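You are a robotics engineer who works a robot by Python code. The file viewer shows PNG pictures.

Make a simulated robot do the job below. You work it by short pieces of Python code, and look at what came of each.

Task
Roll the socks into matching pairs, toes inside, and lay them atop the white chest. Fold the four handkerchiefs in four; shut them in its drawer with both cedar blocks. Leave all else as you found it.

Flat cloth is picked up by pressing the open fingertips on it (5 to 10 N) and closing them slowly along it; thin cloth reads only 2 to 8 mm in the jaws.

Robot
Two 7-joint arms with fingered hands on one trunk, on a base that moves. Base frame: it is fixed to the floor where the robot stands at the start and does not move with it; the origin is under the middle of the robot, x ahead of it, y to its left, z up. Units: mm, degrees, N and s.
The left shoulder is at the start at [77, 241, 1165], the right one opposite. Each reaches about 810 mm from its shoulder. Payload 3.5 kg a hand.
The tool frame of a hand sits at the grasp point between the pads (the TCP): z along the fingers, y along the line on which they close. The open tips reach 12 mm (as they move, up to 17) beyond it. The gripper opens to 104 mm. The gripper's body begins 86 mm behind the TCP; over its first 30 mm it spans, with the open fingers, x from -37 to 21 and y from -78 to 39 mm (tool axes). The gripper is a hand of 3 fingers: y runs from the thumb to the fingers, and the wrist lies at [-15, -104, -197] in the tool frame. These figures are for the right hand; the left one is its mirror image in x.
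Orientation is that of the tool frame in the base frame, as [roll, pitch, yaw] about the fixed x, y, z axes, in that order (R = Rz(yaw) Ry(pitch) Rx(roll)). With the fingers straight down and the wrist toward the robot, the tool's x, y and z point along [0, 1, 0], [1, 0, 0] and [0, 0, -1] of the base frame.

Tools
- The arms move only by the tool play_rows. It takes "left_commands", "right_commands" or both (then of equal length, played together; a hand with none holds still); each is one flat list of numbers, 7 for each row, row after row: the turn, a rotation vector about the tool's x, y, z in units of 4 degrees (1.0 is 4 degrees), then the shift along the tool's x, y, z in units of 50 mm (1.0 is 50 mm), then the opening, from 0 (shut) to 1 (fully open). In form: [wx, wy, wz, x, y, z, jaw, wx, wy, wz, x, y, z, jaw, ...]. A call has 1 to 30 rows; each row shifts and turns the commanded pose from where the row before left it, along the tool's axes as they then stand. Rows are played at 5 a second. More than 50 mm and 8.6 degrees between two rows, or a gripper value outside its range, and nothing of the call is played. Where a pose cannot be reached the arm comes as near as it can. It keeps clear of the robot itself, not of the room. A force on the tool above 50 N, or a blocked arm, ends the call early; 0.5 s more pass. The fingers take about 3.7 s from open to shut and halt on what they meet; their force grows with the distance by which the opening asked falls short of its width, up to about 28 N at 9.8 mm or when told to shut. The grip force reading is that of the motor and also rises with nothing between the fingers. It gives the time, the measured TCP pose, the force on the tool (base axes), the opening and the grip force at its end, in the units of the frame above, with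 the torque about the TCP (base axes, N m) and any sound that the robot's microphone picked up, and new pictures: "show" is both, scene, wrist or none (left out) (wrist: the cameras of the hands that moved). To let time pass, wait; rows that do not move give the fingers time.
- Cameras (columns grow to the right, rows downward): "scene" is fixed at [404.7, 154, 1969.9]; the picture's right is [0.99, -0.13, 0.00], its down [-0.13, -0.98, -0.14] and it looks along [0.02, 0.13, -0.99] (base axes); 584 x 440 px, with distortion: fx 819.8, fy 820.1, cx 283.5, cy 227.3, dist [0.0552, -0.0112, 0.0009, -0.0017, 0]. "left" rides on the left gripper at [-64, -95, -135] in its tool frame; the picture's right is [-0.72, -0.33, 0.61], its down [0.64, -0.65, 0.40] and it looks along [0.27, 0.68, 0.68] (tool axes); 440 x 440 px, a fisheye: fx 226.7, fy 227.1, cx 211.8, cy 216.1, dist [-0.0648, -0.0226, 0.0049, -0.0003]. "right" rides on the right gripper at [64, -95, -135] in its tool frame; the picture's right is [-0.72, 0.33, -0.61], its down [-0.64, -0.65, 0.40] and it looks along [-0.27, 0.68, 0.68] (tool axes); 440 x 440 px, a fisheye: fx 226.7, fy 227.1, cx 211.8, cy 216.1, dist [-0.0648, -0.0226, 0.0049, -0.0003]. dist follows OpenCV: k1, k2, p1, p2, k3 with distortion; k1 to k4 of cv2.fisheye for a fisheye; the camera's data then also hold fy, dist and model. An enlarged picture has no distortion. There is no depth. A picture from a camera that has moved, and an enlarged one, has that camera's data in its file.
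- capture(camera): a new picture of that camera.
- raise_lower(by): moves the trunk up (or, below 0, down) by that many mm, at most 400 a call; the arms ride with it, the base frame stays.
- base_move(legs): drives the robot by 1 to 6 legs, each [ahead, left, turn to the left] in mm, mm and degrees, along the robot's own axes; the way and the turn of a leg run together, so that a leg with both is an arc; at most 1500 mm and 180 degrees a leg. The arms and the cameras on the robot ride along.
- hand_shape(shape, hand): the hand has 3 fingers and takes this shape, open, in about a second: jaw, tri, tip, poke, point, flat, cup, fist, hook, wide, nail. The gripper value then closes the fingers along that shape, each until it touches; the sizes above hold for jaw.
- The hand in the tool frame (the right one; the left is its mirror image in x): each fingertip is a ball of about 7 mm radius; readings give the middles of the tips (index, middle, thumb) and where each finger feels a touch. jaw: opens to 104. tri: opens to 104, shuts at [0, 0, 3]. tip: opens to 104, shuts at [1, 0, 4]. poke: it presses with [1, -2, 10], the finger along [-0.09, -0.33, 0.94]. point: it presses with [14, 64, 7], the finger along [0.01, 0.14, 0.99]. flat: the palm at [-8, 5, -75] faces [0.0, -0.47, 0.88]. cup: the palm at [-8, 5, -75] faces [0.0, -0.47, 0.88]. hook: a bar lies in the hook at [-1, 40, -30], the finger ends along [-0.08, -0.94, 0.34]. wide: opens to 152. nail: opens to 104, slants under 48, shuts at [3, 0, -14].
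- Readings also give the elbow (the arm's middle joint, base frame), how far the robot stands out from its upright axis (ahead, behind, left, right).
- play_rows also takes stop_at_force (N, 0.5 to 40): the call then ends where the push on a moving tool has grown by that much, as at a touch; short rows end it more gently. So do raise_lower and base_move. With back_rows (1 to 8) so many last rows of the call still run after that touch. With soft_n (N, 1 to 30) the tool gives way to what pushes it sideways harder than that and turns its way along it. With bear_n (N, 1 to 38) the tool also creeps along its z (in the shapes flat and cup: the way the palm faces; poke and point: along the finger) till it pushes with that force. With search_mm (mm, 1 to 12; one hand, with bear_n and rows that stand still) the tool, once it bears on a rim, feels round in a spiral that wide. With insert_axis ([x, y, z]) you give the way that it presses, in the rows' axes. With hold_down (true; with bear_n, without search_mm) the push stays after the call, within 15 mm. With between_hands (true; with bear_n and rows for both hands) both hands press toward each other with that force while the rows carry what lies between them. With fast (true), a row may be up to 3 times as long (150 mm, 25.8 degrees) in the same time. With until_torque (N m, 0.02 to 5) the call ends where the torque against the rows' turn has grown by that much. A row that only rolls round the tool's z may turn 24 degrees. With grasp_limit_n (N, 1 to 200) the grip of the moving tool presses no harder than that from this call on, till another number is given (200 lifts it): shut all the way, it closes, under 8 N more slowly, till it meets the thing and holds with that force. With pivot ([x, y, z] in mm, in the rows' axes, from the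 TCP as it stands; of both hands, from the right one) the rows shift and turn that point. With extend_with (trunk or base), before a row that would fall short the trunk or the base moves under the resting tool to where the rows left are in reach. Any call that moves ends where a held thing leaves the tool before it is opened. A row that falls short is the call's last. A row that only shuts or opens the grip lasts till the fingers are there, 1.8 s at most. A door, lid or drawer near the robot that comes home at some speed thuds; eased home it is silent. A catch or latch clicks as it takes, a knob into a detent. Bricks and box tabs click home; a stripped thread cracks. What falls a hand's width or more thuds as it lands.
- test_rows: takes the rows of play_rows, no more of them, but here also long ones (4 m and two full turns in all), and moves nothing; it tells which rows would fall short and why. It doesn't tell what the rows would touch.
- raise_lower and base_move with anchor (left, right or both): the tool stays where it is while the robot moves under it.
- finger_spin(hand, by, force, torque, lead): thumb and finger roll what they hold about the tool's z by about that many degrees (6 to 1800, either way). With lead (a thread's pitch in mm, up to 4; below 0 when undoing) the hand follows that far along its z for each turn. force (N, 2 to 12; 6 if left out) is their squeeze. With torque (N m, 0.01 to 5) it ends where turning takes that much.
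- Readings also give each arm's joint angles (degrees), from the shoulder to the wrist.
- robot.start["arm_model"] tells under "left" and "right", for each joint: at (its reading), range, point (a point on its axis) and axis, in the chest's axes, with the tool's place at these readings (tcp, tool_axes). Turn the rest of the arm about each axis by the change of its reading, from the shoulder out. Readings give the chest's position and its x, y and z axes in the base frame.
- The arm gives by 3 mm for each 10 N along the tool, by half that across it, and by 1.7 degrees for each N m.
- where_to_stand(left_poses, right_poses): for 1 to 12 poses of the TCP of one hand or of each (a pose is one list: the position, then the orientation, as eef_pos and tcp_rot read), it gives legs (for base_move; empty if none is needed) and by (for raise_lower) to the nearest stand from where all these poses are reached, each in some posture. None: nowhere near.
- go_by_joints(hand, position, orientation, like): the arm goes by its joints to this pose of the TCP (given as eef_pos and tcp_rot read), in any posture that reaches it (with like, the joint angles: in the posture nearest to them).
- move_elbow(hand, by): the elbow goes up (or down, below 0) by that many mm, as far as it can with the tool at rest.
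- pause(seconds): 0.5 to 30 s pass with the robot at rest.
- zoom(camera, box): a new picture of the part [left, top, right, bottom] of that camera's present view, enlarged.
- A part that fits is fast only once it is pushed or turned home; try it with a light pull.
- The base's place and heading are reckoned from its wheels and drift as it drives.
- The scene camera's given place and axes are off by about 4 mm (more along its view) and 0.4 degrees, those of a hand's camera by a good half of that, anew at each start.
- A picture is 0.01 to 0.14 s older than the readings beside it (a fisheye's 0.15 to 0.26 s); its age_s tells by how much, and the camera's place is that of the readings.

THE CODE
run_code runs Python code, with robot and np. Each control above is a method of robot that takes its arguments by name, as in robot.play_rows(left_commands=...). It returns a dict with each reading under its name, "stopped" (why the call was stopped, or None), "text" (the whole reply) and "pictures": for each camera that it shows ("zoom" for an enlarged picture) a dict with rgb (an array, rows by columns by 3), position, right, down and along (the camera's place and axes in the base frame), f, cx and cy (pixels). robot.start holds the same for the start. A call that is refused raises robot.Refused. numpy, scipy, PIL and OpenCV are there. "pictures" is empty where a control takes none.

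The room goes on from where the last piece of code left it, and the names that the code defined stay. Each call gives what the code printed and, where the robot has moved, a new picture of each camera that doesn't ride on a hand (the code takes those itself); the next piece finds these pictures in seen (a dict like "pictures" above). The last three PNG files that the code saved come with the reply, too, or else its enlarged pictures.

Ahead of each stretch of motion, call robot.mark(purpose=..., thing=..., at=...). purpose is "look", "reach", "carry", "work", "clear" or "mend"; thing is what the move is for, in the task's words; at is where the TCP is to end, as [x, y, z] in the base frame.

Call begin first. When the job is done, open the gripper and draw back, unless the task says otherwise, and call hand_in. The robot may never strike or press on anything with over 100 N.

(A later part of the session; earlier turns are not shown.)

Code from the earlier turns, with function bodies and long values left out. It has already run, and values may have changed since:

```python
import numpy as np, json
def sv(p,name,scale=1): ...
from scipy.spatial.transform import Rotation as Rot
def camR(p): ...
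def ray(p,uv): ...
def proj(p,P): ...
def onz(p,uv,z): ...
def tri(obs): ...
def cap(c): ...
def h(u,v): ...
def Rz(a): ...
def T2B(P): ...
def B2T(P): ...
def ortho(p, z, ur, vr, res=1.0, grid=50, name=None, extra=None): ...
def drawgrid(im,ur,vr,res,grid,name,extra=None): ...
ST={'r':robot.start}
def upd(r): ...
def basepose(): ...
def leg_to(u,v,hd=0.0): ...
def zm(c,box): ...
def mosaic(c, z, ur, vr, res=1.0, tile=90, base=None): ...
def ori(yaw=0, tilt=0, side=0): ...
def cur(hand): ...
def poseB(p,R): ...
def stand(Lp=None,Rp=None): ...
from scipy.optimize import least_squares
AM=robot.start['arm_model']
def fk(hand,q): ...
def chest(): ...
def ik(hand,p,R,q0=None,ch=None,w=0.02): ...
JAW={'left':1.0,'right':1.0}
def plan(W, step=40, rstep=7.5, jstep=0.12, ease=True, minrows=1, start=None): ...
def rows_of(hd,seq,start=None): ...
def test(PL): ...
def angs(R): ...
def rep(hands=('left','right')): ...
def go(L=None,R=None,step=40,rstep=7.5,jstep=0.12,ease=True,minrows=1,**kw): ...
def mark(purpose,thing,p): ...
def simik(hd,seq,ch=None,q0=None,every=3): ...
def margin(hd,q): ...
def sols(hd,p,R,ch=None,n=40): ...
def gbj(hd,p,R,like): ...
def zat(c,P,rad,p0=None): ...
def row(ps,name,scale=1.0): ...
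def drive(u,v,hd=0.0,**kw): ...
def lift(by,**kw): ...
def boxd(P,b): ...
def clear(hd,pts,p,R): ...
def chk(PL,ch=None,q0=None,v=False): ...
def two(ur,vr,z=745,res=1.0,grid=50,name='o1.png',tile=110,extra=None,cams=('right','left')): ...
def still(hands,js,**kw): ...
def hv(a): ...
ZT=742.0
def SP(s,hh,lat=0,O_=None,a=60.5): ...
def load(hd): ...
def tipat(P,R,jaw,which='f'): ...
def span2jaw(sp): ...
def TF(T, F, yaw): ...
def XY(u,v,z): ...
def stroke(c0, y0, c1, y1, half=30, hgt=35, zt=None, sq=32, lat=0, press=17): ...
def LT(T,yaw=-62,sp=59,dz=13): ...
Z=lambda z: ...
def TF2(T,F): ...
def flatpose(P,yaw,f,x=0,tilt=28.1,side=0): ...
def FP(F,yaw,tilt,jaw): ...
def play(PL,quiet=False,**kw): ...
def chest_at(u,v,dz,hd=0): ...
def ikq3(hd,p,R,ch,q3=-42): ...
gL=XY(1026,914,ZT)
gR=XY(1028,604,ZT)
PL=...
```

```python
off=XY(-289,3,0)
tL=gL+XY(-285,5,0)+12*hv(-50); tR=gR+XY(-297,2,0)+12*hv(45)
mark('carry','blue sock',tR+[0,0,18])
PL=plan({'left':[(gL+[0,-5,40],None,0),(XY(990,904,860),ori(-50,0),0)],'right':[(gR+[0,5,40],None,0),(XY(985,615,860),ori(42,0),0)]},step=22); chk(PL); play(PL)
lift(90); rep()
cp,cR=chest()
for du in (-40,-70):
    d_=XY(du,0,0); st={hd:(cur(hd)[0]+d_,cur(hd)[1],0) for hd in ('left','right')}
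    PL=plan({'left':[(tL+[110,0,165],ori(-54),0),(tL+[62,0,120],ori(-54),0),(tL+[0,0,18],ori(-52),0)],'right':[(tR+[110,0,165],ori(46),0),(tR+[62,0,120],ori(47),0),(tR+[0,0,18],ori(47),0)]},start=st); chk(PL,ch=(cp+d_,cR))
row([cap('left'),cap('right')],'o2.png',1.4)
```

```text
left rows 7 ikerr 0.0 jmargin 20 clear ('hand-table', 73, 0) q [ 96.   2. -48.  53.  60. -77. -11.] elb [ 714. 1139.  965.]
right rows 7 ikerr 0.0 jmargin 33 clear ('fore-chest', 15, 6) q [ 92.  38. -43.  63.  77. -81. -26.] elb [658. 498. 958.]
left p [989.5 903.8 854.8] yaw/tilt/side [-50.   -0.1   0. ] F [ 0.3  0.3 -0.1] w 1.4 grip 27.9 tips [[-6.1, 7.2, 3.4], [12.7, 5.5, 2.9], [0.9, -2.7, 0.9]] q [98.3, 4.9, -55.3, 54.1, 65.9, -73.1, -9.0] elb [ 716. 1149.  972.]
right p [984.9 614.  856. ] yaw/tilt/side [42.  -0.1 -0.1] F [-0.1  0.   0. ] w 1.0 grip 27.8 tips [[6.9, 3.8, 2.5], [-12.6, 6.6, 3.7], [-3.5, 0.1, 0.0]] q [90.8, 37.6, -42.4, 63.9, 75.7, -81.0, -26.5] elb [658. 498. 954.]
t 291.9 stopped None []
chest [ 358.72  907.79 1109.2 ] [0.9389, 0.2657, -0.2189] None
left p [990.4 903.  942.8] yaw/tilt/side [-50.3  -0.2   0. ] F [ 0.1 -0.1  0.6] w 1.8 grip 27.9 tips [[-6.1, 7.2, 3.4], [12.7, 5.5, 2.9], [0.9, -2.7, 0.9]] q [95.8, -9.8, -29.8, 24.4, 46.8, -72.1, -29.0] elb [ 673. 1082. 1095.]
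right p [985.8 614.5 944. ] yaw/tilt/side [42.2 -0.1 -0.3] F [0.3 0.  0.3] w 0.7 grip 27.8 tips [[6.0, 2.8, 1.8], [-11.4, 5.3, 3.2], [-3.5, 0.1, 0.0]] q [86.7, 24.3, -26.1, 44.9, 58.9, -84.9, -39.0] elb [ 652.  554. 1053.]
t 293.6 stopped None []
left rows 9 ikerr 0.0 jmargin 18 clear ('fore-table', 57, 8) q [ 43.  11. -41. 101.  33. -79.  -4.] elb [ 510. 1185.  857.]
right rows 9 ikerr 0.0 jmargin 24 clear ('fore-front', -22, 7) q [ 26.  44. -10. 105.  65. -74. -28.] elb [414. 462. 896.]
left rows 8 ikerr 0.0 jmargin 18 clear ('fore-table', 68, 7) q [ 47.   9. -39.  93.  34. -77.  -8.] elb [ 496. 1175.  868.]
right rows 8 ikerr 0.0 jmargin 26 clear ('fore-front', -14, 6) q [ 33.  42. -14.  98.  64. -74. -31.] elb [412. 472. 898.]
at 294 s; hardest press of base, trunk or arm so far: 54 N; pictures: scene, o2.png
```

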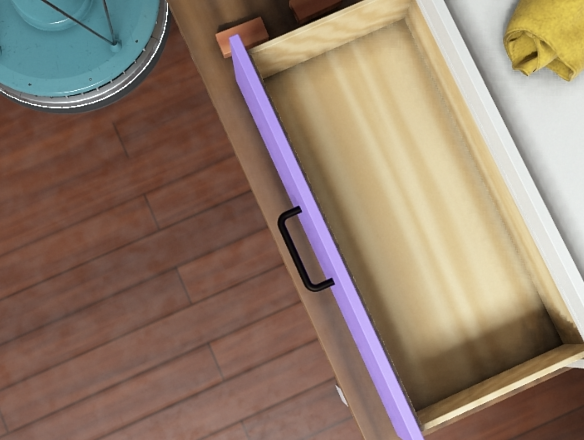

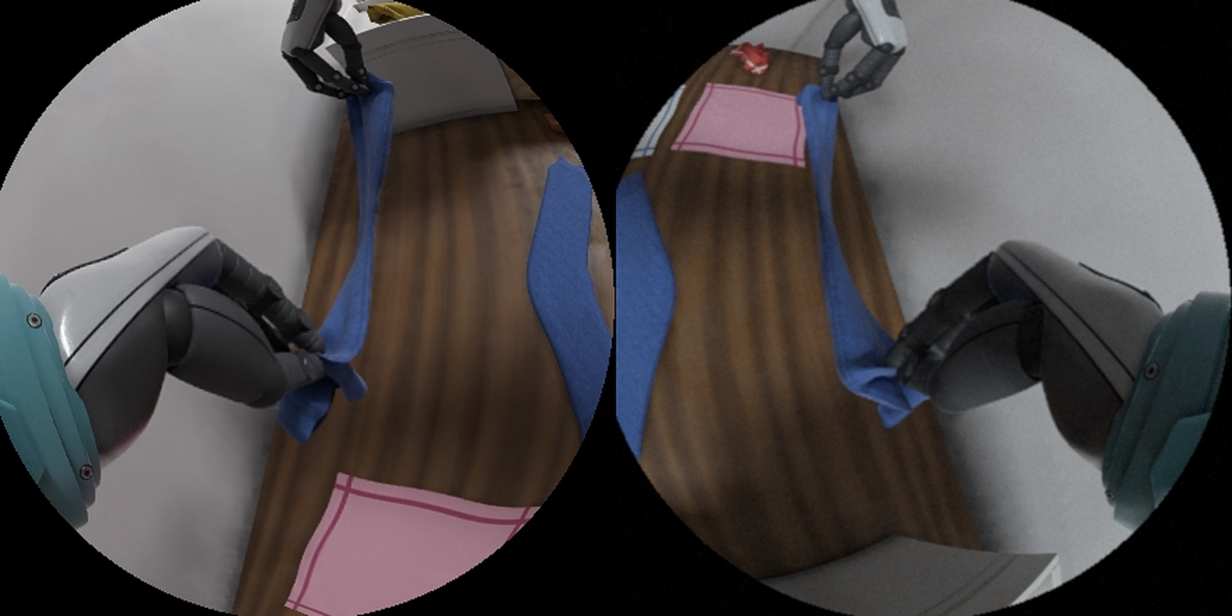

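```python
PL=plan({'left':[(XY(905,908,890),ori(-52),0)],'right':[(XY(900,615,890),ori(45),0)]},step=30); chk(PL); play(PL)
lift(60); drive(235,905,0)
r=upd(robot.move_elbow(hand='right',by=60)); rep()
PL=plan({'left':[(tL+[105,0,165],ori(-54),0),(tL+[62,0,122],ori(-54),0),(tL+[0,0,18],ori(-52),0)],'right':[(tR+[105,0,165],ori(46),0),(tR+[62,0,122],ori(47),0),(tR+[0,0,18],ori(47),0)]}); chk(PL); print(tL,tR)
two((660,900),(520,1000),res=0.7)
```

```text
left rows 4 ikerr 0.0 jmargin 17 clear ('fore-table', 162, 3) q [ 70.   2. -34.  75.  43. -85. -12.] elb [ 646. 1142.  962.]
right rows 4 ikerr 0.0 jmargin 27 clear ('fore-front', 38, 3) q [ 63.  36. -20.  81.  64. -88. -28.] elb [587. 499. 965.]
left p [903.4 909.  892.4] yaw/tilt/side [-51.9  -0.   -0.1] F [0. 0. 0.] w 1.8 grip 28.7 tips [[-6.1, 7.2, 3.4], [12.7, 5.5, 2.9], [0.9, -2.7, 0.9]] q [73.8, 6.7, -42.1, 74.8, 50.3, -81.0, -7.1] elb [ 653. 1163.  978.]
right p [898.5 615.  893. ] yaw/tilt/side [44.6  0.2  0.2] F [ 0.   0.  -0.1] w 1.4 grip 27.7 tips [[5.0, -5.3, -0.3], [-12.4, 7.5, 1.6], [-1.9, 5.9, -1.8]] q [62.9, 35.8, -19.9, 80.9, 64.5, -88.2, -27.7] elb [586. 498. 966.]
t 295.8 stopped None []
chest [ 357.73  907.97 1109.  ] [0.939, 0.2657, -0.2182] the held thing left the tool; the commanded pose is now the measured one
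base [235.81 910.89] 0.1999999999999993 stopped None
left p [859.7 912.6 892.6] yaw/tilt/side [-51.7  -0.   -0.3] F [-0.1  0.2  0.5] w 1.8 grip 28.1 tips [[-6.1, 7.2, 3.4], [12.7, 5.5, 2.9], [0.9, -2.7, 0.9]] q [73.9, 6.6, -42.0, 74.6, 50.4, -81.1, -7.3] elb [ 608. 1166.  978.]
right p [856.  618.5 892.6] yaw/tilt/side [45.2  0.1  0.2] F [ 0.1 -0.1  0.3] w 0.0 grip 2.7 tips [[7.8, -0.8, 3.0], [-11.8, 8.1, 3.7], [-5.0, -0.8, -0.2]] q [74.3, 48.6, -46.9, 80.9, 82.2, -72.5, -23.1] elb [ 534.  457. 1020.]
t 299.3 stopped None []
left rows 6 ikerr 0.0 jmargin 30 clear ('hand-table', 70, 5) q [ 50.  15. -49. 100.  38. -74.   2.] elb [ 526. 1209.  879.]
right rows 6 ikerr 0.0 jmargin 39 clear ('fore2-front', 16, 5) q [ 47.  66. -49. 105.  79. -49. -20.] elb [432. 403. 996.]
[748.71 909.81 742.  ] [739.49 614.49 742.  ]
at 300 s; hardest press of base, trunk or arm so far: 54 N; pictures: scene, o1.png
```

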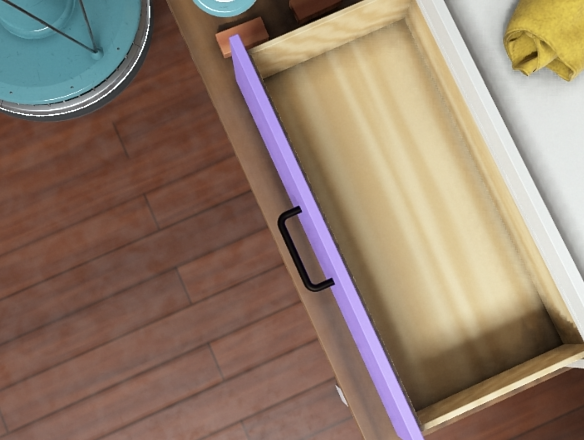

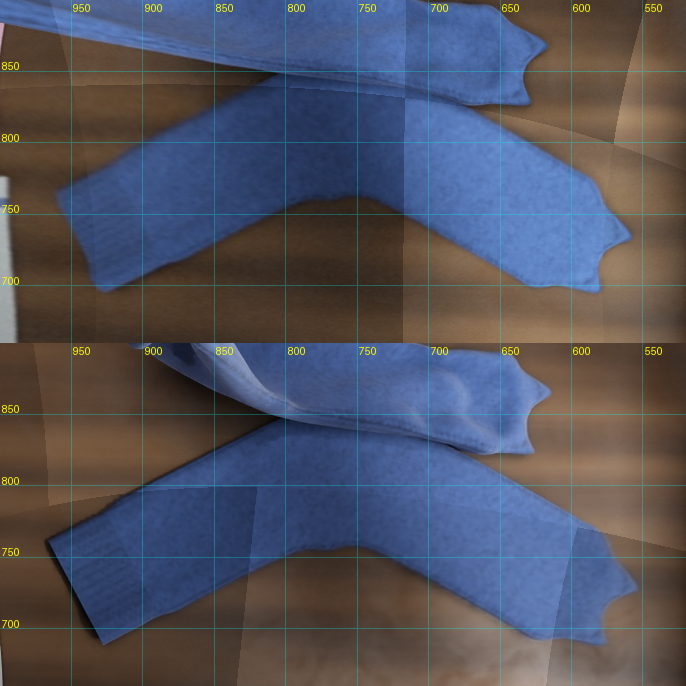

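```python
mark('mend','blue sock',XY(862,662,754))
lift(60)
PL=plan({'right':[(XY(858,650,830),ori(60,2),0.32)],'left':[(XY(862,912,880),None,0)]},step=25,jstep=0.05); chk(PL); play(PL)
two((760,960),(560,860),res=0.5,grid=20)
row([cap('left'),cap('right')],'o2.png',1.4)
```

```text
chest [ 293.11  908.29 1169.4 ] [0.9483, 0.2745, -0.1592] None
right rows 8 ikerr 0.0 jmargin 35 clear ('fore2-chest', 66, 7) q [ 60.  30. -33.  58.  76. -72. -56.] elb [ 536.  529. 1015.]
left rows 8 ikerr 0.0 jmargin 25 clear ('hand-table', 190, 7) q [ 65.   2. -38.  63.  45. -72. -18.] elb [ 574. 1143. 1014.]
right p [858.1 649.9 831.1] yaw/tilt/side [60.   1.8 -0.3] F [0.  0.1 0.1] w 31.8 grip 0.1 tips [[5.2, 23.9, 4.0], [-10.8, 23.4, 4.1], [0.3, -23.4, 2.4]] q [59.8, 30.4, -33.2, 57.8, 75.2, -72.6, -55.6] elb [ 536.  530. 1015.]
left p [860.9 912.5 881.1] yaw/tilt/side [-51.7   0.2  -0.3] F [0.3 0.3 0.3] w 1.8 grip 27.7 tips [[-6.1, 7.2, 3.4], [12.7, 5.5, 2.9], [0.9, -2.7, 0.9]] q [64.7, 2.1, -37.9, 63.0, 44.9, -72.6, -17.7] elb [ 573. 1143. 1014.]
t 303.1 stopped None []
at 303 s; hardest press of base, trunk or arm so far: 54 N; pictures: scene, o1.png, o2.png
```

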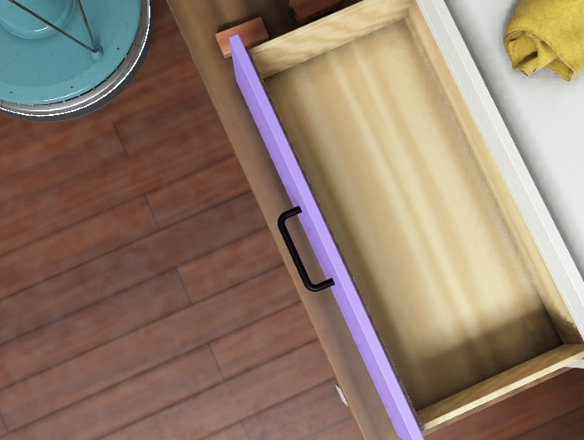

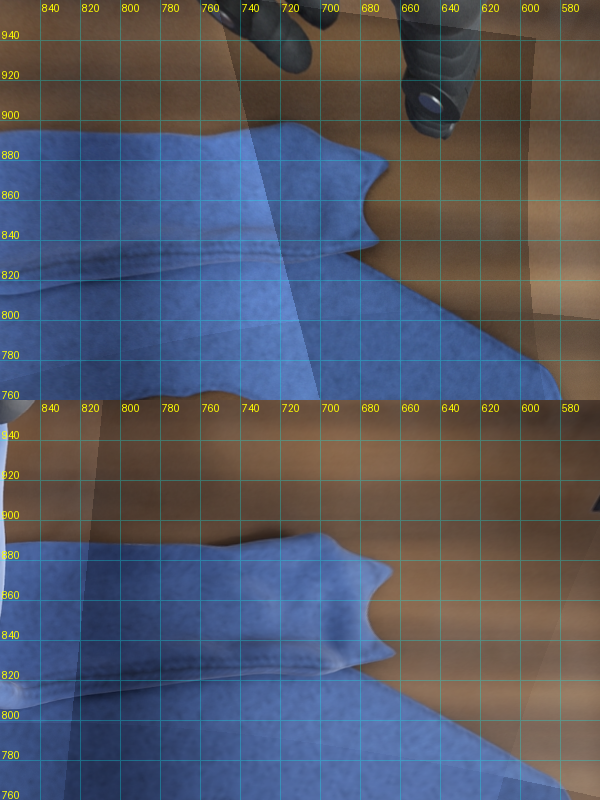

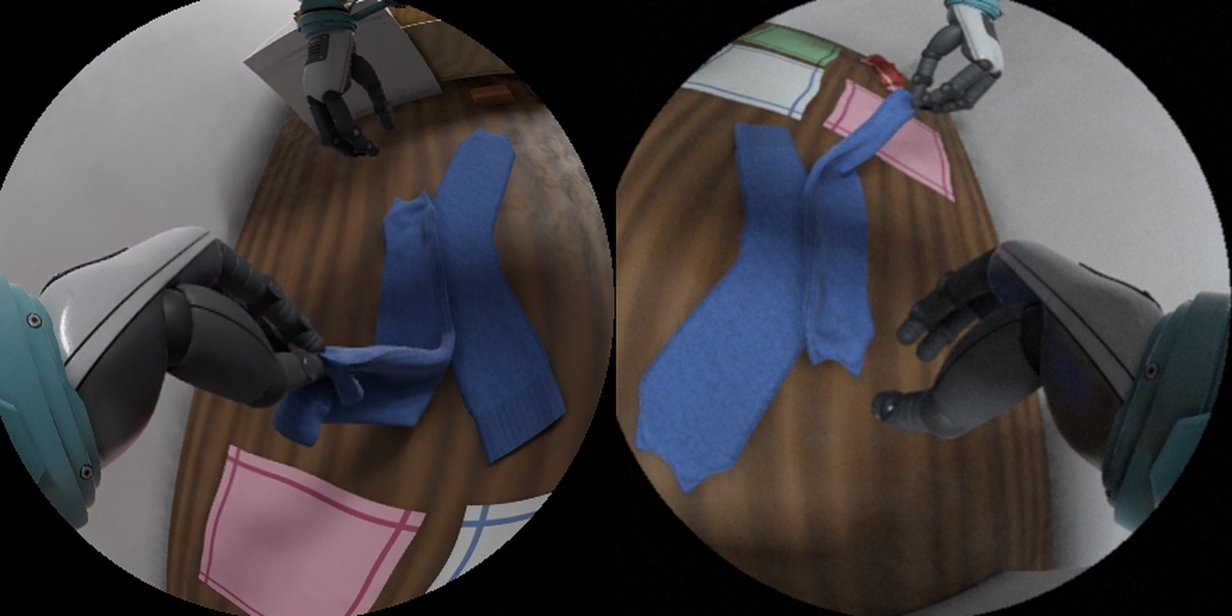

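```python
g=XY(862,712,ZT)
PL=plan({'right':[(g+[0,-8,45],ori(62,2),0.34),(g+[0,0,17],ori(63,2),0.34)]},step=20,jstep=0.05); chk(PL); play(PL)
if not ST['bad']:
    still(['right'],[0.34]*5+list(np.linspace(0.34,0,8)[1:]),bear_n=7,grasp_limit_n=14)
    row([zat('left',g,60),zat('right',g,60)],'o1.png',1.4)
```

```text
right rows 6 ikerr 0.0 jmargin 42 clear ('hand-table', 68, 5) q [ 59.  20. -36.  44.  73. -64. -64.] elb [550. 583. 998.]
right p [862.4 711.9 759.6] yaw/tilt/side [62.9  2.1  0.1] F [ 0.2 -0.4  0.5] w 33.9 grip 0.0 tips [[6.3, 24.7, 4.2], [-10.9, 25.4, 4.1], [-0.4, -25.0, 3.9]] q [59.2, 19.6, -35.4, 44.4, 73.0, -64.7, -63.9] elb [550. 583. 998.]
t 304.7 stopped None []
right p [863.3 713.3 751.9] yaw/tilt/side [62.8  2.4 -0.1] F [ 0.7 -0.   7.2] w 10.1 grip 14.0 tips [[6.1, 10.1, 2.9], [-9.6, 10.7, 2.0], [0.7, -4.0, 1.6]] q [59.2, 18.6, -35.0, 41.9, 73.3, -63.6, -65.9] elb [551. 588. 998.]
t 308.2 stopped None []
at 308 s; hardest press of base, trunk or arm so far: 54 N; pictures: scene, o1.png
```

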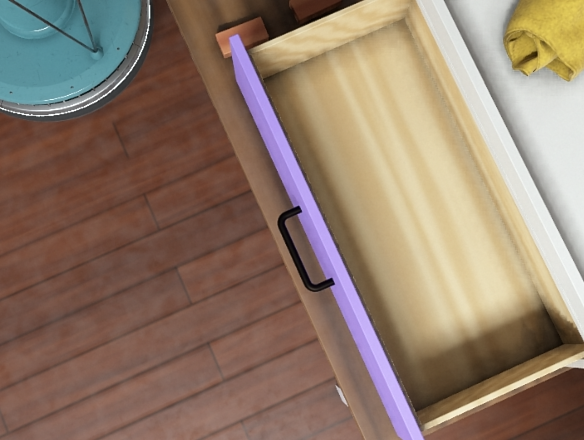

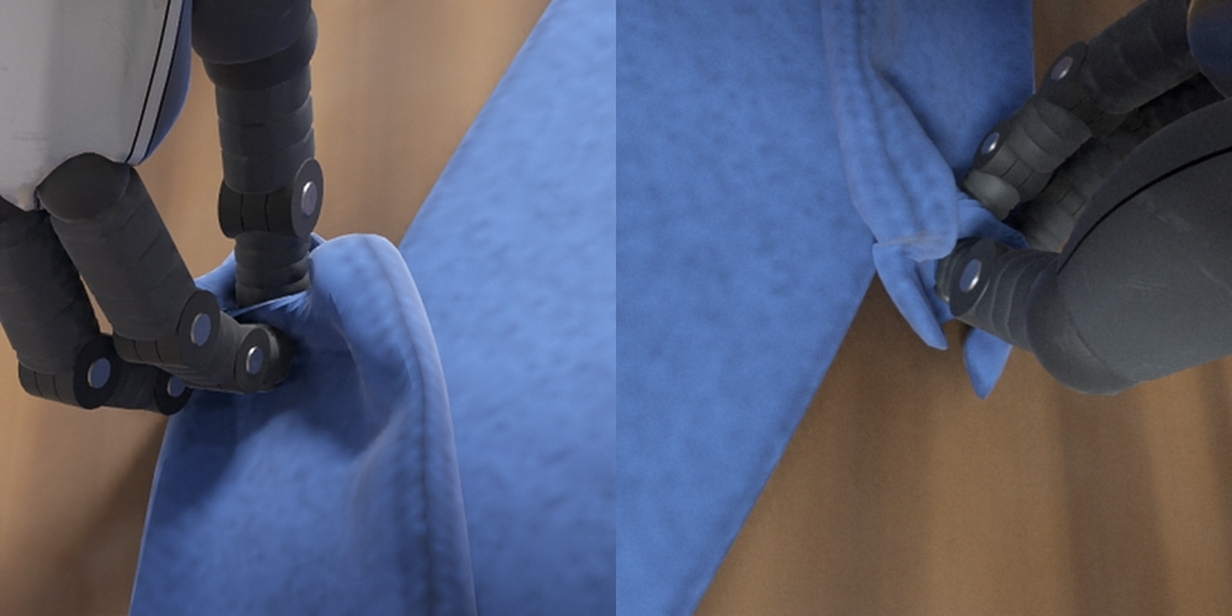

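```python
tR=XY(747,621,ZT); tL=XY(748,908,ZT)
mark('carry','blue sock',tR+[0,0,18])
PL=plan({'right':[(XY(862,695,805),ori(57,0),0),(XY(852,628,895),ori(38,0),0)],'left':[(XY(860,912,888),None,0),(XY(855,908,895),ori(-52),0)]},step=22); chk(PL); play(PL)
PL=plan({'left':[(tL+[62,0,122],ori(-52),0),(tL+[0,0,18],ori(-52),0)],'right':[(tR+[62,0,122],ori(36),0),(tR+[0,0,18],ori(36),0)]}); chk(PL)
row([cap('left'),cap('right')],'o2.png',1.4)
```

```text
right rows 9 ikerr 0.0 jmargin 41 clear ('hand-table', 74, 0) q [ 57.  38. -30.  78.  63. -74. -21.] elb [ 514.  496. 1020.]
left rows 9 ikerr 0.0 jmargin 25 clear ('hand-table', 193, 0) q [ 65.   2. -38.  65.  45. -75. -16.] elb [ 574. 1143. 1017.]
right p [851.5 627.5 891.8] yaw/tilt/side [38.  -0.3  0.1] F [-0.2 -0.2 -0.4] w 6.6 grip 13.3 tips [[6.1, 10.1, 2.9], [-11.2, 9.1, 2.8], [0.7, -4.0, 1.6]] q [57.2, 37.3, -30.2, 77.9, 63.2, -74.3, -21.4] elb [ 515.  497. 1019.]
left p [854.9 908.4 894.9] yaw/tilt/side [-51.7  -0.4  -0.1] F [ 0.4  0.4 -0.1] w 1.8 grip 28.3 tips [[-6.1, 7.2, 3.4], [12.7, 5.5, 2.9], [0.9, -2.7, 0.9]] q [65.4, 2.0, -38.3, 65.4, 44.3, -75.3, -15.5] elb [ 575. 1143. 1017.]
t 310.4 stopped None []
left rows 6 ikerr 0.0 jmargin 27 clear ('hand-table', 70, 5) q [ 41.  10. -44.  86.  34. -66.  -9.] elb [ 486. 1182.  921.]
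right rows 6 ikerr 0.0 jmargin 42 clear ('fore2-front', 12, 5) q [ 27.  46. -27.  96.  58. -56. -16.] elb [406. 460. 967.]
at 311 s; hardest press of base, trunk or arm so far: 54 N; pictures: scene, o2.png
```

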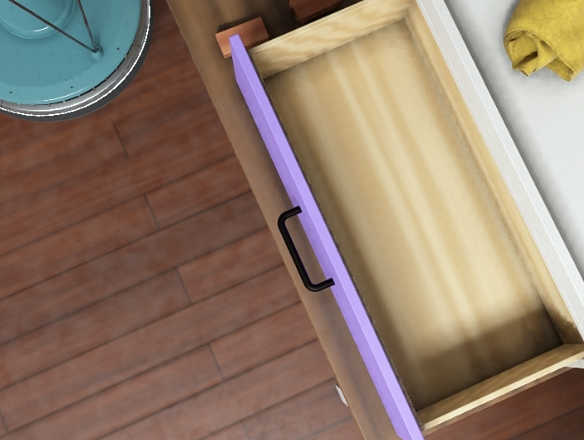

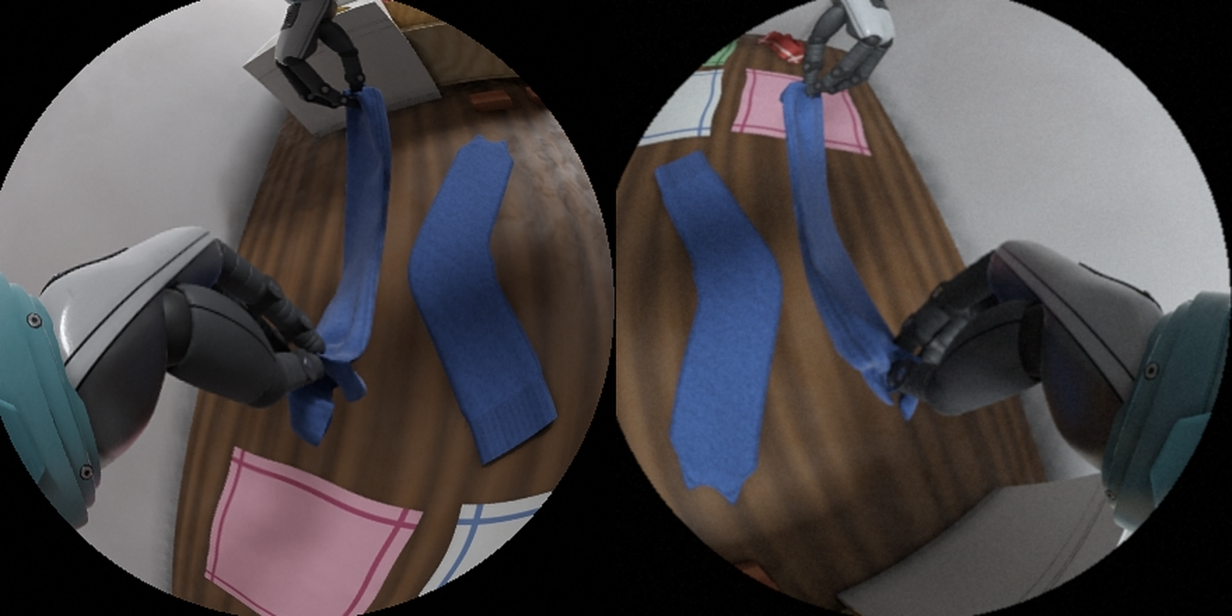

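```python
r=upd(robot.move_elbow(hand='right',by=55))
PL=plan({'left':[(tL+[66,0,122],ori(-52),0),(tL+[42,0,85],ori(-53),0),(tL+[18,0,48],ori(-54),0),(tL+[-2,0,20],ori(-54),0)],'right':[(tR+[66,0,122],ori(37),0),(tR+[42,0,85],ori(38),0),(tR+[18,0,48],ori(39),0),(tR+[-2,0,20],ori(40),0)]},step=16); chk(PL); play(PL)
two((660,900),(520,1000),res=0.7)
row([cap('left'),cap('right')],'o2.png',1.5)
```

```text
left rows 13 ikerr 0.0 jmargin 26 clear ('hand-table', 72, 12) q [ 41.  10. -44.  87.  36. -67. -11.] elb [ 487. 1183.  921.]
right rows 13 ikerr 0.0 jmargin 49 clear ('fore2-front', 39, 12) q [ 47.  59. -59.  95.  71. -40. -12.] elb [ 433.  423. 1035.]
left p [746.3 908.6 761.5] yaw/tilt/side [-53.9   0.1   0.4] F [0.3 0.  0.3] w 1.8 grip 27.9 tips [[-6.1, 7.2, 3.4], [12.7, 5.5, 2.9], [0.9, -2.7, 0.9]] q [40.8, 10.3, -44.4, 86.9, 35.5, -66.3, -10.8] elb [ 487. 1184.  921.]
right p [745.2 620.6 762.1] yaw/tilt/side [39.9 -0.1 -0.1] F [ 0.2 -0.1  0.2] w 6.6 grip 13.5 tips [[6.1, 10.1, 2.9], [-11.2, 9.1, 2.8], [0.7, -4.0, 1.6]] q [47.2, 59.0, -59.3, 94.8, 71.2, -40.2, -12.0] elb [ 433.  423. 1036.]
t 315.5 stopped None []
at 315 s; hardest press of base, trunk or arm so far: 54 N; pictures: scene, o1.png, o2.png
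```

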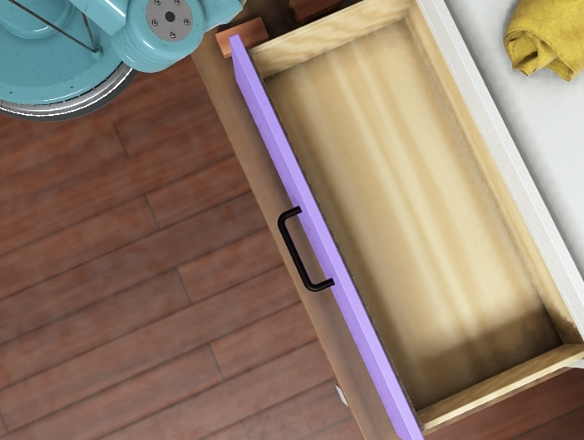

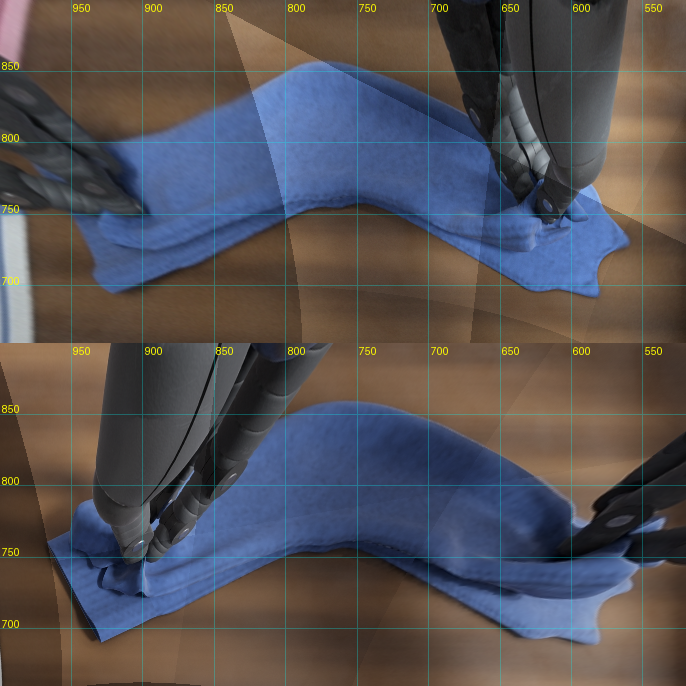

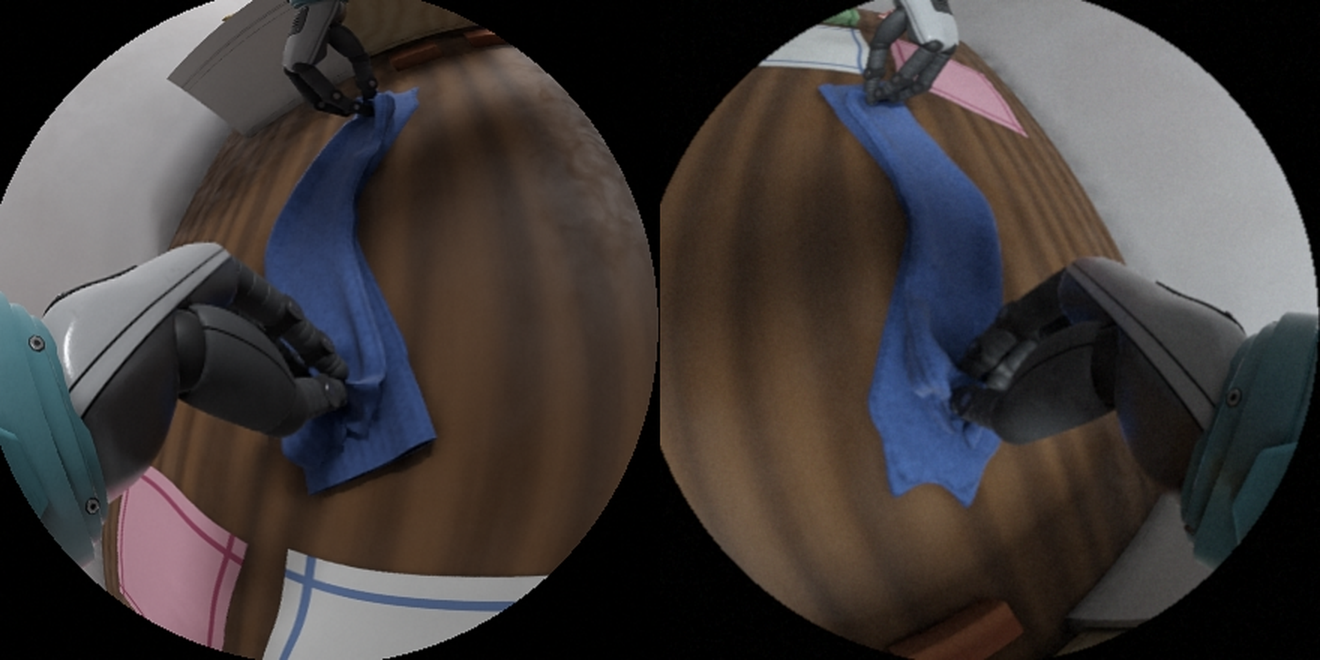

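```python
pL,pR=cur('left')[0]+[-9,0,-2],cur('right')[0]+[-10,2,-1]; dL=hv(-54); dR=hv(40)
mark('clear','blue socks',pR-14*dR+[0,0,40])
go(L=[(pL,None,0),(pL-15*dL+[0,0,-2],None,0.3),(pL-20*dL+[0,0,45],None,0.3)],R=[(pR,None,0),(pR-14*dR+[0,0,-1],None,0.3),(pR-16*dR+[0,0,45],ori(55,2),0.3)],step=15,jstep=0.05)
two((660,900),(520,1000),res=0.7)
row([zat('left',[735,925,750],70),zat('right',[735,610,750],70),zat('left',[735,610,750],70)],'o2.png',1.1)
```

```text
left p [725.6 924.6 804.8] yaw/tilt/side [-54.    0.1   0.4] F [-0.1  0.4  0.2] w 30.4 grip 0.0 tips [[-5.8, 22.3, 4.0], [10.6, 21.4, 3.8], [0.1, -22.9, 2.8]] q [40.2, 14.3, -42.7, 99.3, 36.5, -74.6, -6.3] elb [ 483. 1205.  922.]
right p [722.6 612.8 806.5] yaw/tilt/side [55.1  2.3 -0.2] F [-0.3  0.2 -0.1] w 29.7 grip 0.0 tips [[5.8, 22.8, 3.9], [-11.3, 22.7, 3.9], [0.2, -23.3, 3.3]] q [48.2, 65.1, -56.0, 98.1, 91.7, -45.5, -37.4] elb [ 420.  405. 1061.]
t 318.3 stopped None []
at 318 s; hardest press of base, trunk or arm so far: 54 N; pictures: scene, o1.png, o2.png
```

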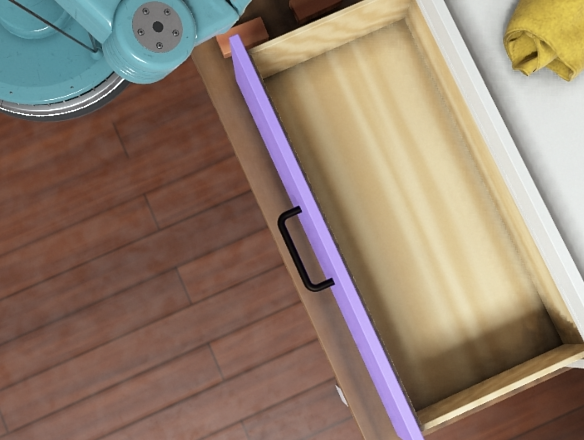

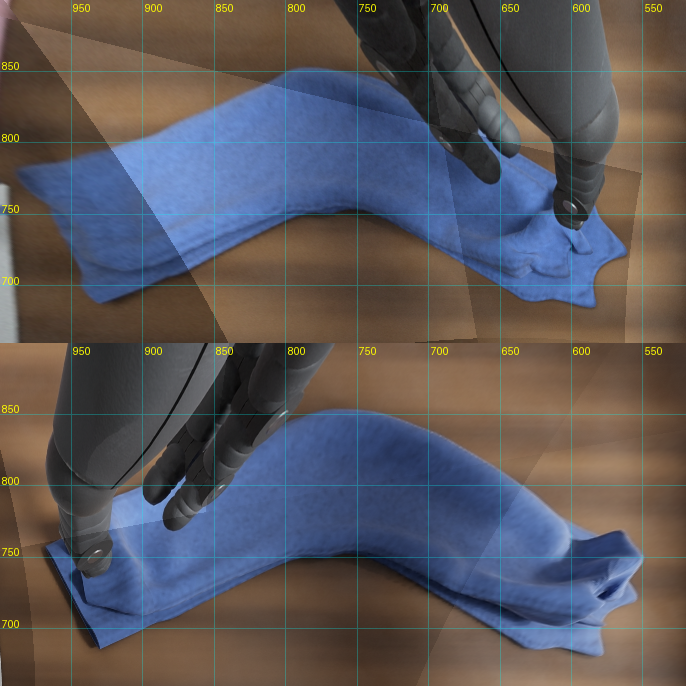

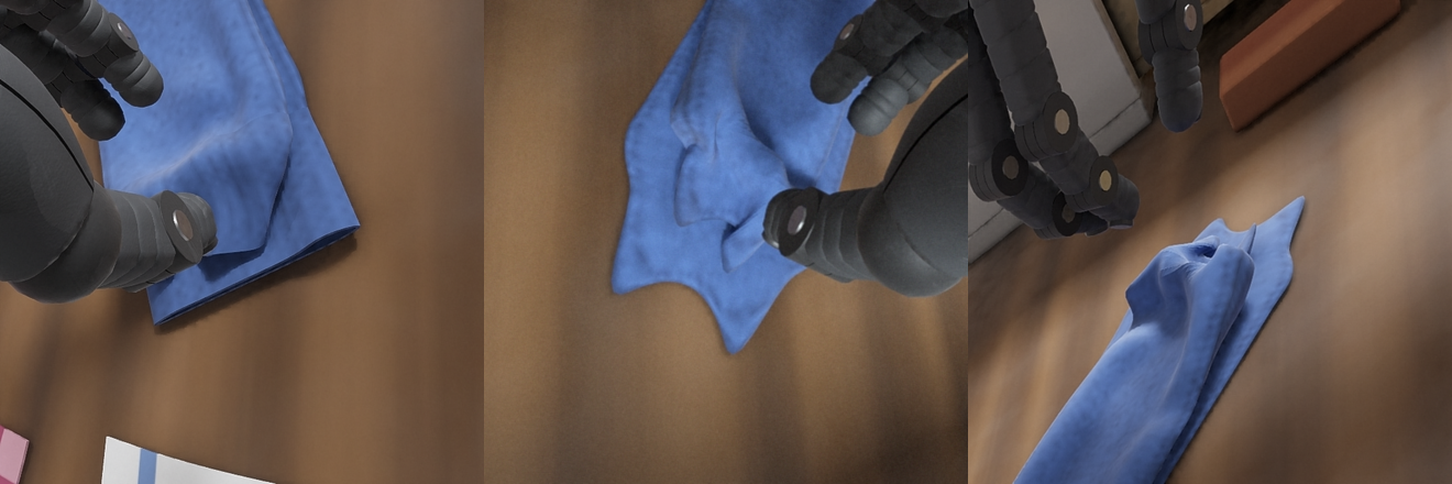

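```python
O=XY(725,607,0)
def SP(s,hh,lat=0,a=61): return O+s*hv(a)+lat*hv(a+90)+[0,0,hh]
mark('work','blue socks',SP(-6,ZT+12))
PL=plan({'right':[TF(SP(-46,775),SP(-24,776),60),TF(SP(-44,754),SP(-23,753.5),60),TF(SP(-25,755),SP(17,754),60)]},step=12,jstep=0.05); chk(PL); play(PL)
row([zat('right',SP(0,750),55),zat('left',SP(0,750),55)],'o2.png',1.4)
```

```text
right rows 13 ikerr 0.0 jmargin 46 clear ('fore2-drawer', 24, 6) q [ 47.  60. -57.  88.  95. -47. -50.] elb [ 431.  420. 1039.]
right p [723.4 603.5 757.4] yaw/tilt/side [60.   0.1  0.2] F [-0.1 -0.2  0.2] w 26.2 grip 0.1 tips [[5.6, 19.4, 4.0], [-11.2, 19.7, 3.4], [0.5, -21.8, 3.2]] q [48.0, 60.1, -59.3, 88.0, 95.9, -46.4, -50.5] elb [ 432.  419. 1041.]
t 321.3 stopped None []
at 321 s; hardest press of base, trunk or arm so far: 54 N; pictures: scene, o2.png
```

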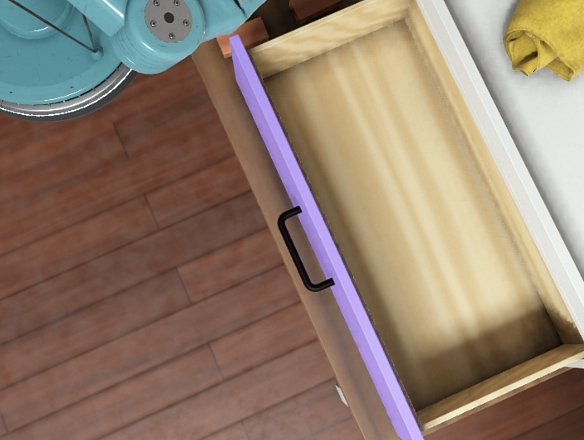

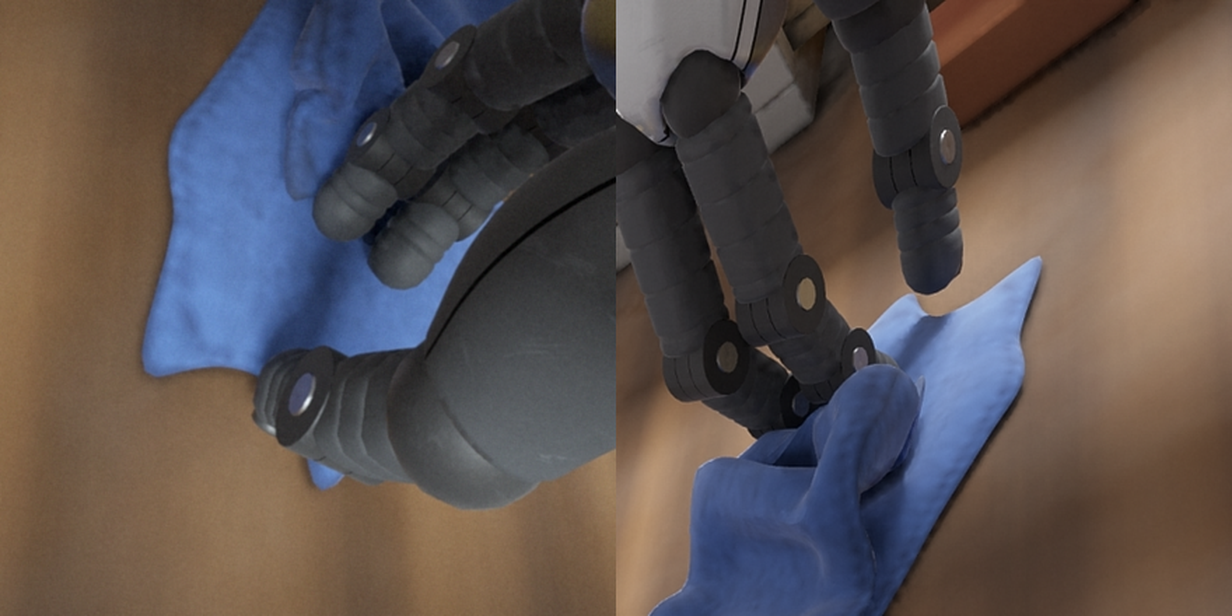

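```python
go(R=[(SP(0,756.5),ori(60,5),0.26)],quiet=True)
still(['right'],[0.26]*4,bear_n=7); load('right')
row([zat('right',SP(0,750),55),zat('left',SP(0,750),55)],'o1.png',1.4)
p,R=cur('right')
PL=plan({'right':[(p+4*hv(60)+[0,0,-1],ori(60,6),0.0)]},jstep=0.045,ease=False); PL['right'].append(PL['right'][-1])
play(PL,bear_n=7,grasp_limit_n=16); load('right')
row([zat('right',SP(0,750),55),zat('left',SP(0,750),55)],'o2.png',1.4)
```

```text
right p [725.3 607.  754.2] yaw/tilt/side [60.   4.7 -0.3] F [-1.  -1.4  7.1] w 27.3 grip 0.1 tips [[5.6, 19.4, 4.0], [-11.2, 19.7, 3.4], [0.5, -21.8, 3.2]] q [44.5, 60.2, -56.7, 86.8, 101.6, -43.2, -57.3] elb [ 425.  419. 1036.]
t 322.9 stopped None [('right_touch', [None, None, [3.5, -24.8, 12.3]])]
right F tool [ 0.2 -1.1 -7.2] T tool [ 0.21  0.   -0.  ] y of load -28.6 x 0.0
right p [727.8 610.6 751.2] yaw/tilt/side [59.9  6.4  0.1] F [-0.4 -1.   9.6] w 8.8 grip 16.1 tips [[5.8, 8.9, 3.5], [-11.4, 7.7, 2.2], [1.8, -5.8, 1.1]] q [43.5, 59.1, -55.7, 85.2, 104.0, -43.0, -60.2] elb [ 426.  422. 1030.]
t 324.8 stopped None []
right F tool [-0.2 -0.  -9.7] T tool [ 0.02  0.02 -0.01] y of load -2.5 x 1.6
at 325 s; hardest press of base, trunk or arm so far: 54 N; pictures: scene, o1.png, o2.png
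```

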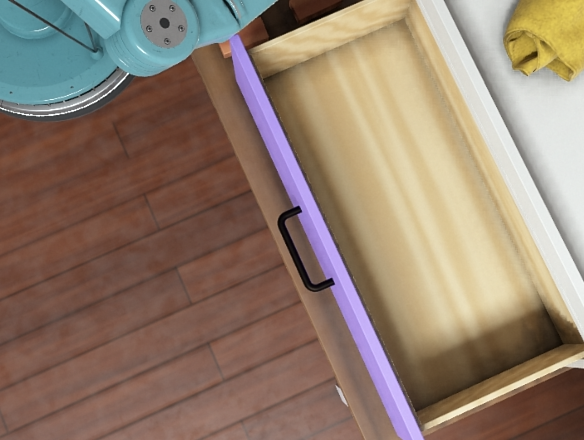

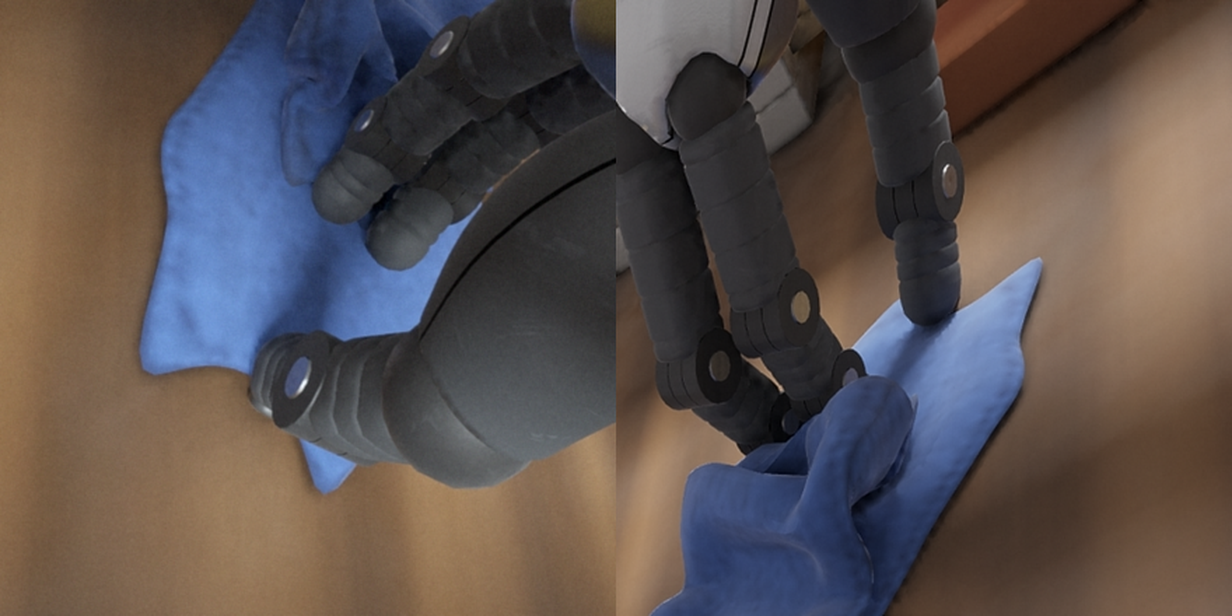

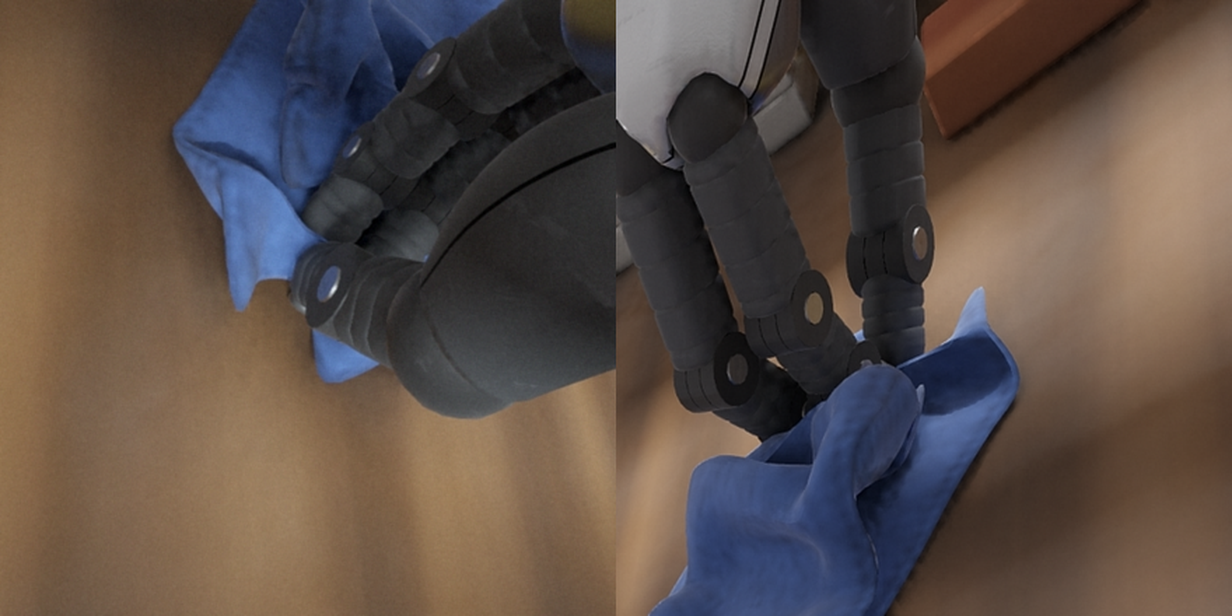

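```python
import inspect
rep()
a=cap('right');b=cap('left');row([a,b],'o2.png',2)
```

```text
left p [725.  924.8 804.7] yaw/tilt/side [-54.    0.1   0.4] F [-0.1  0.2  0.1] w 30.4 grip 0.0 tips [[-5.8, 22.3, 4.0], [10.6, 21.4, 3.8], [0.1, -22.9, 2.8]] q [40.2, 14.3, -42.7, 99.3, 36.5, -74.6, -6.3] elb [ 483. 1205.  922.]
right p [727.8 610.6 751.2] yaw/tilt/side [59.9  6.4  0.1] F [-0.4 -1.   9.6] w 8.8 grip 16.1 tips [[5.8, 8.9, 3.5], [-11.4, 7.7, 2.2], [1.8, -5.8, 1.1]] q [43.5, 59.1, -55.7, 85.2, 104.0, -43.0, -60.2] elb [ 426.  422. 1030.]
t 324.8 stopped None []
at 325 s; hardest press of base, trunk or arm so far: 54 N; pictures: o2.png
```

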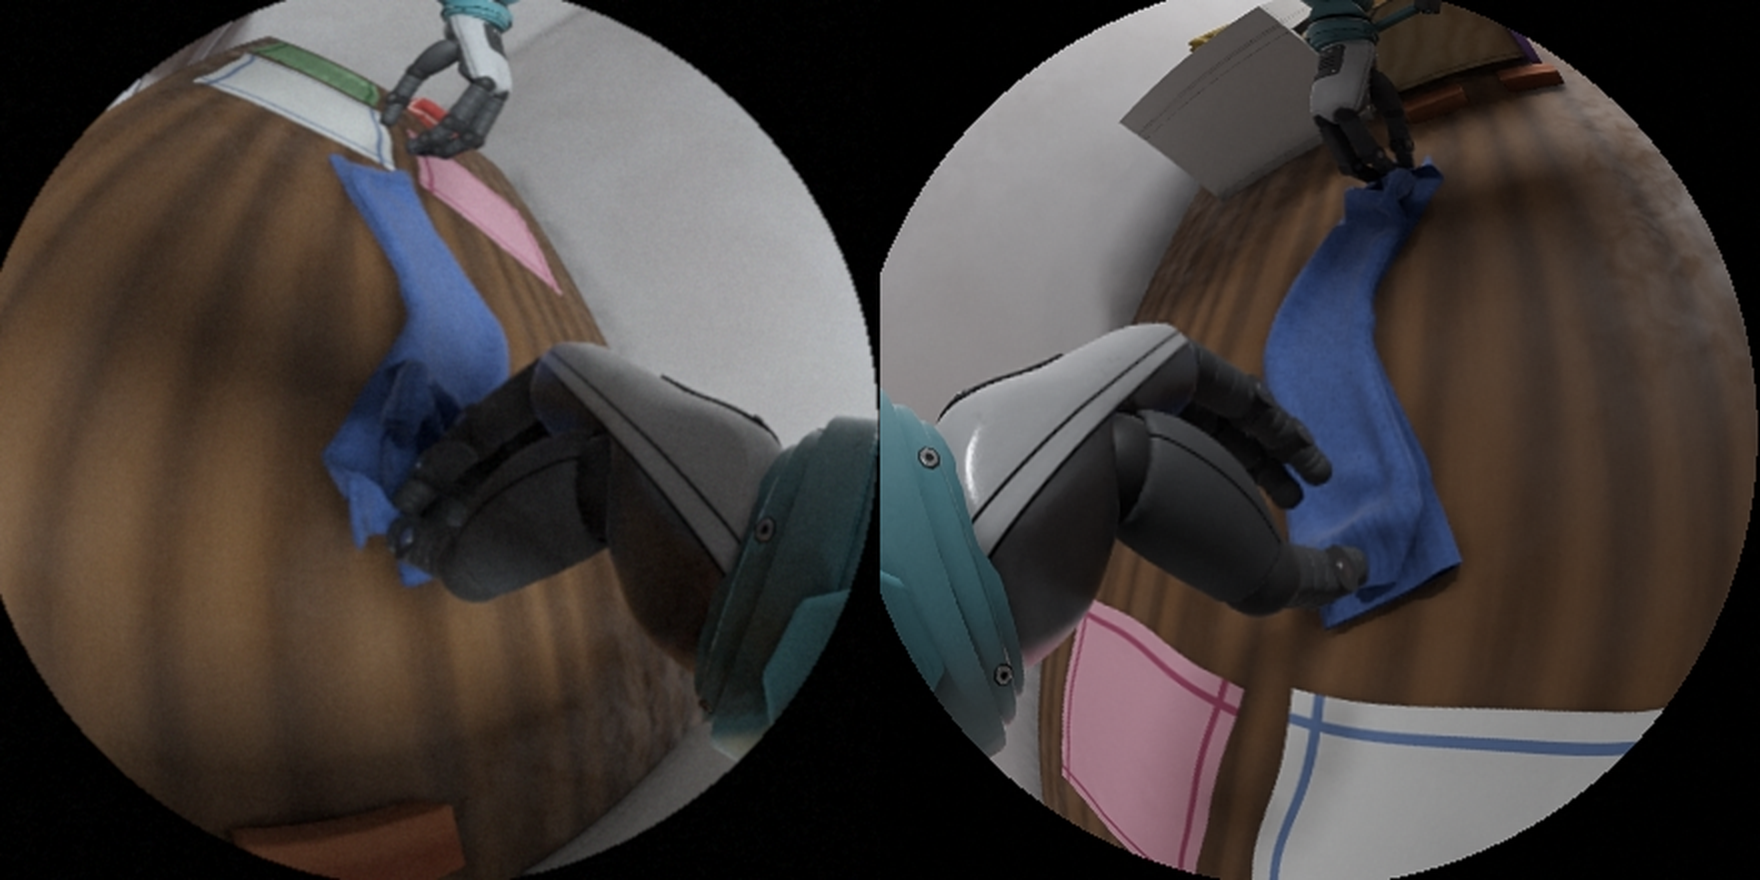

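```python
a=zat('right',SP(30,750),75);b=zat('left',SP(30,750),75);row([a,b],'o2.png',1.6)
```

```text
at 325 s; hardest press of base, trunk or arm so far: 54 N; pictures: o2.png
```

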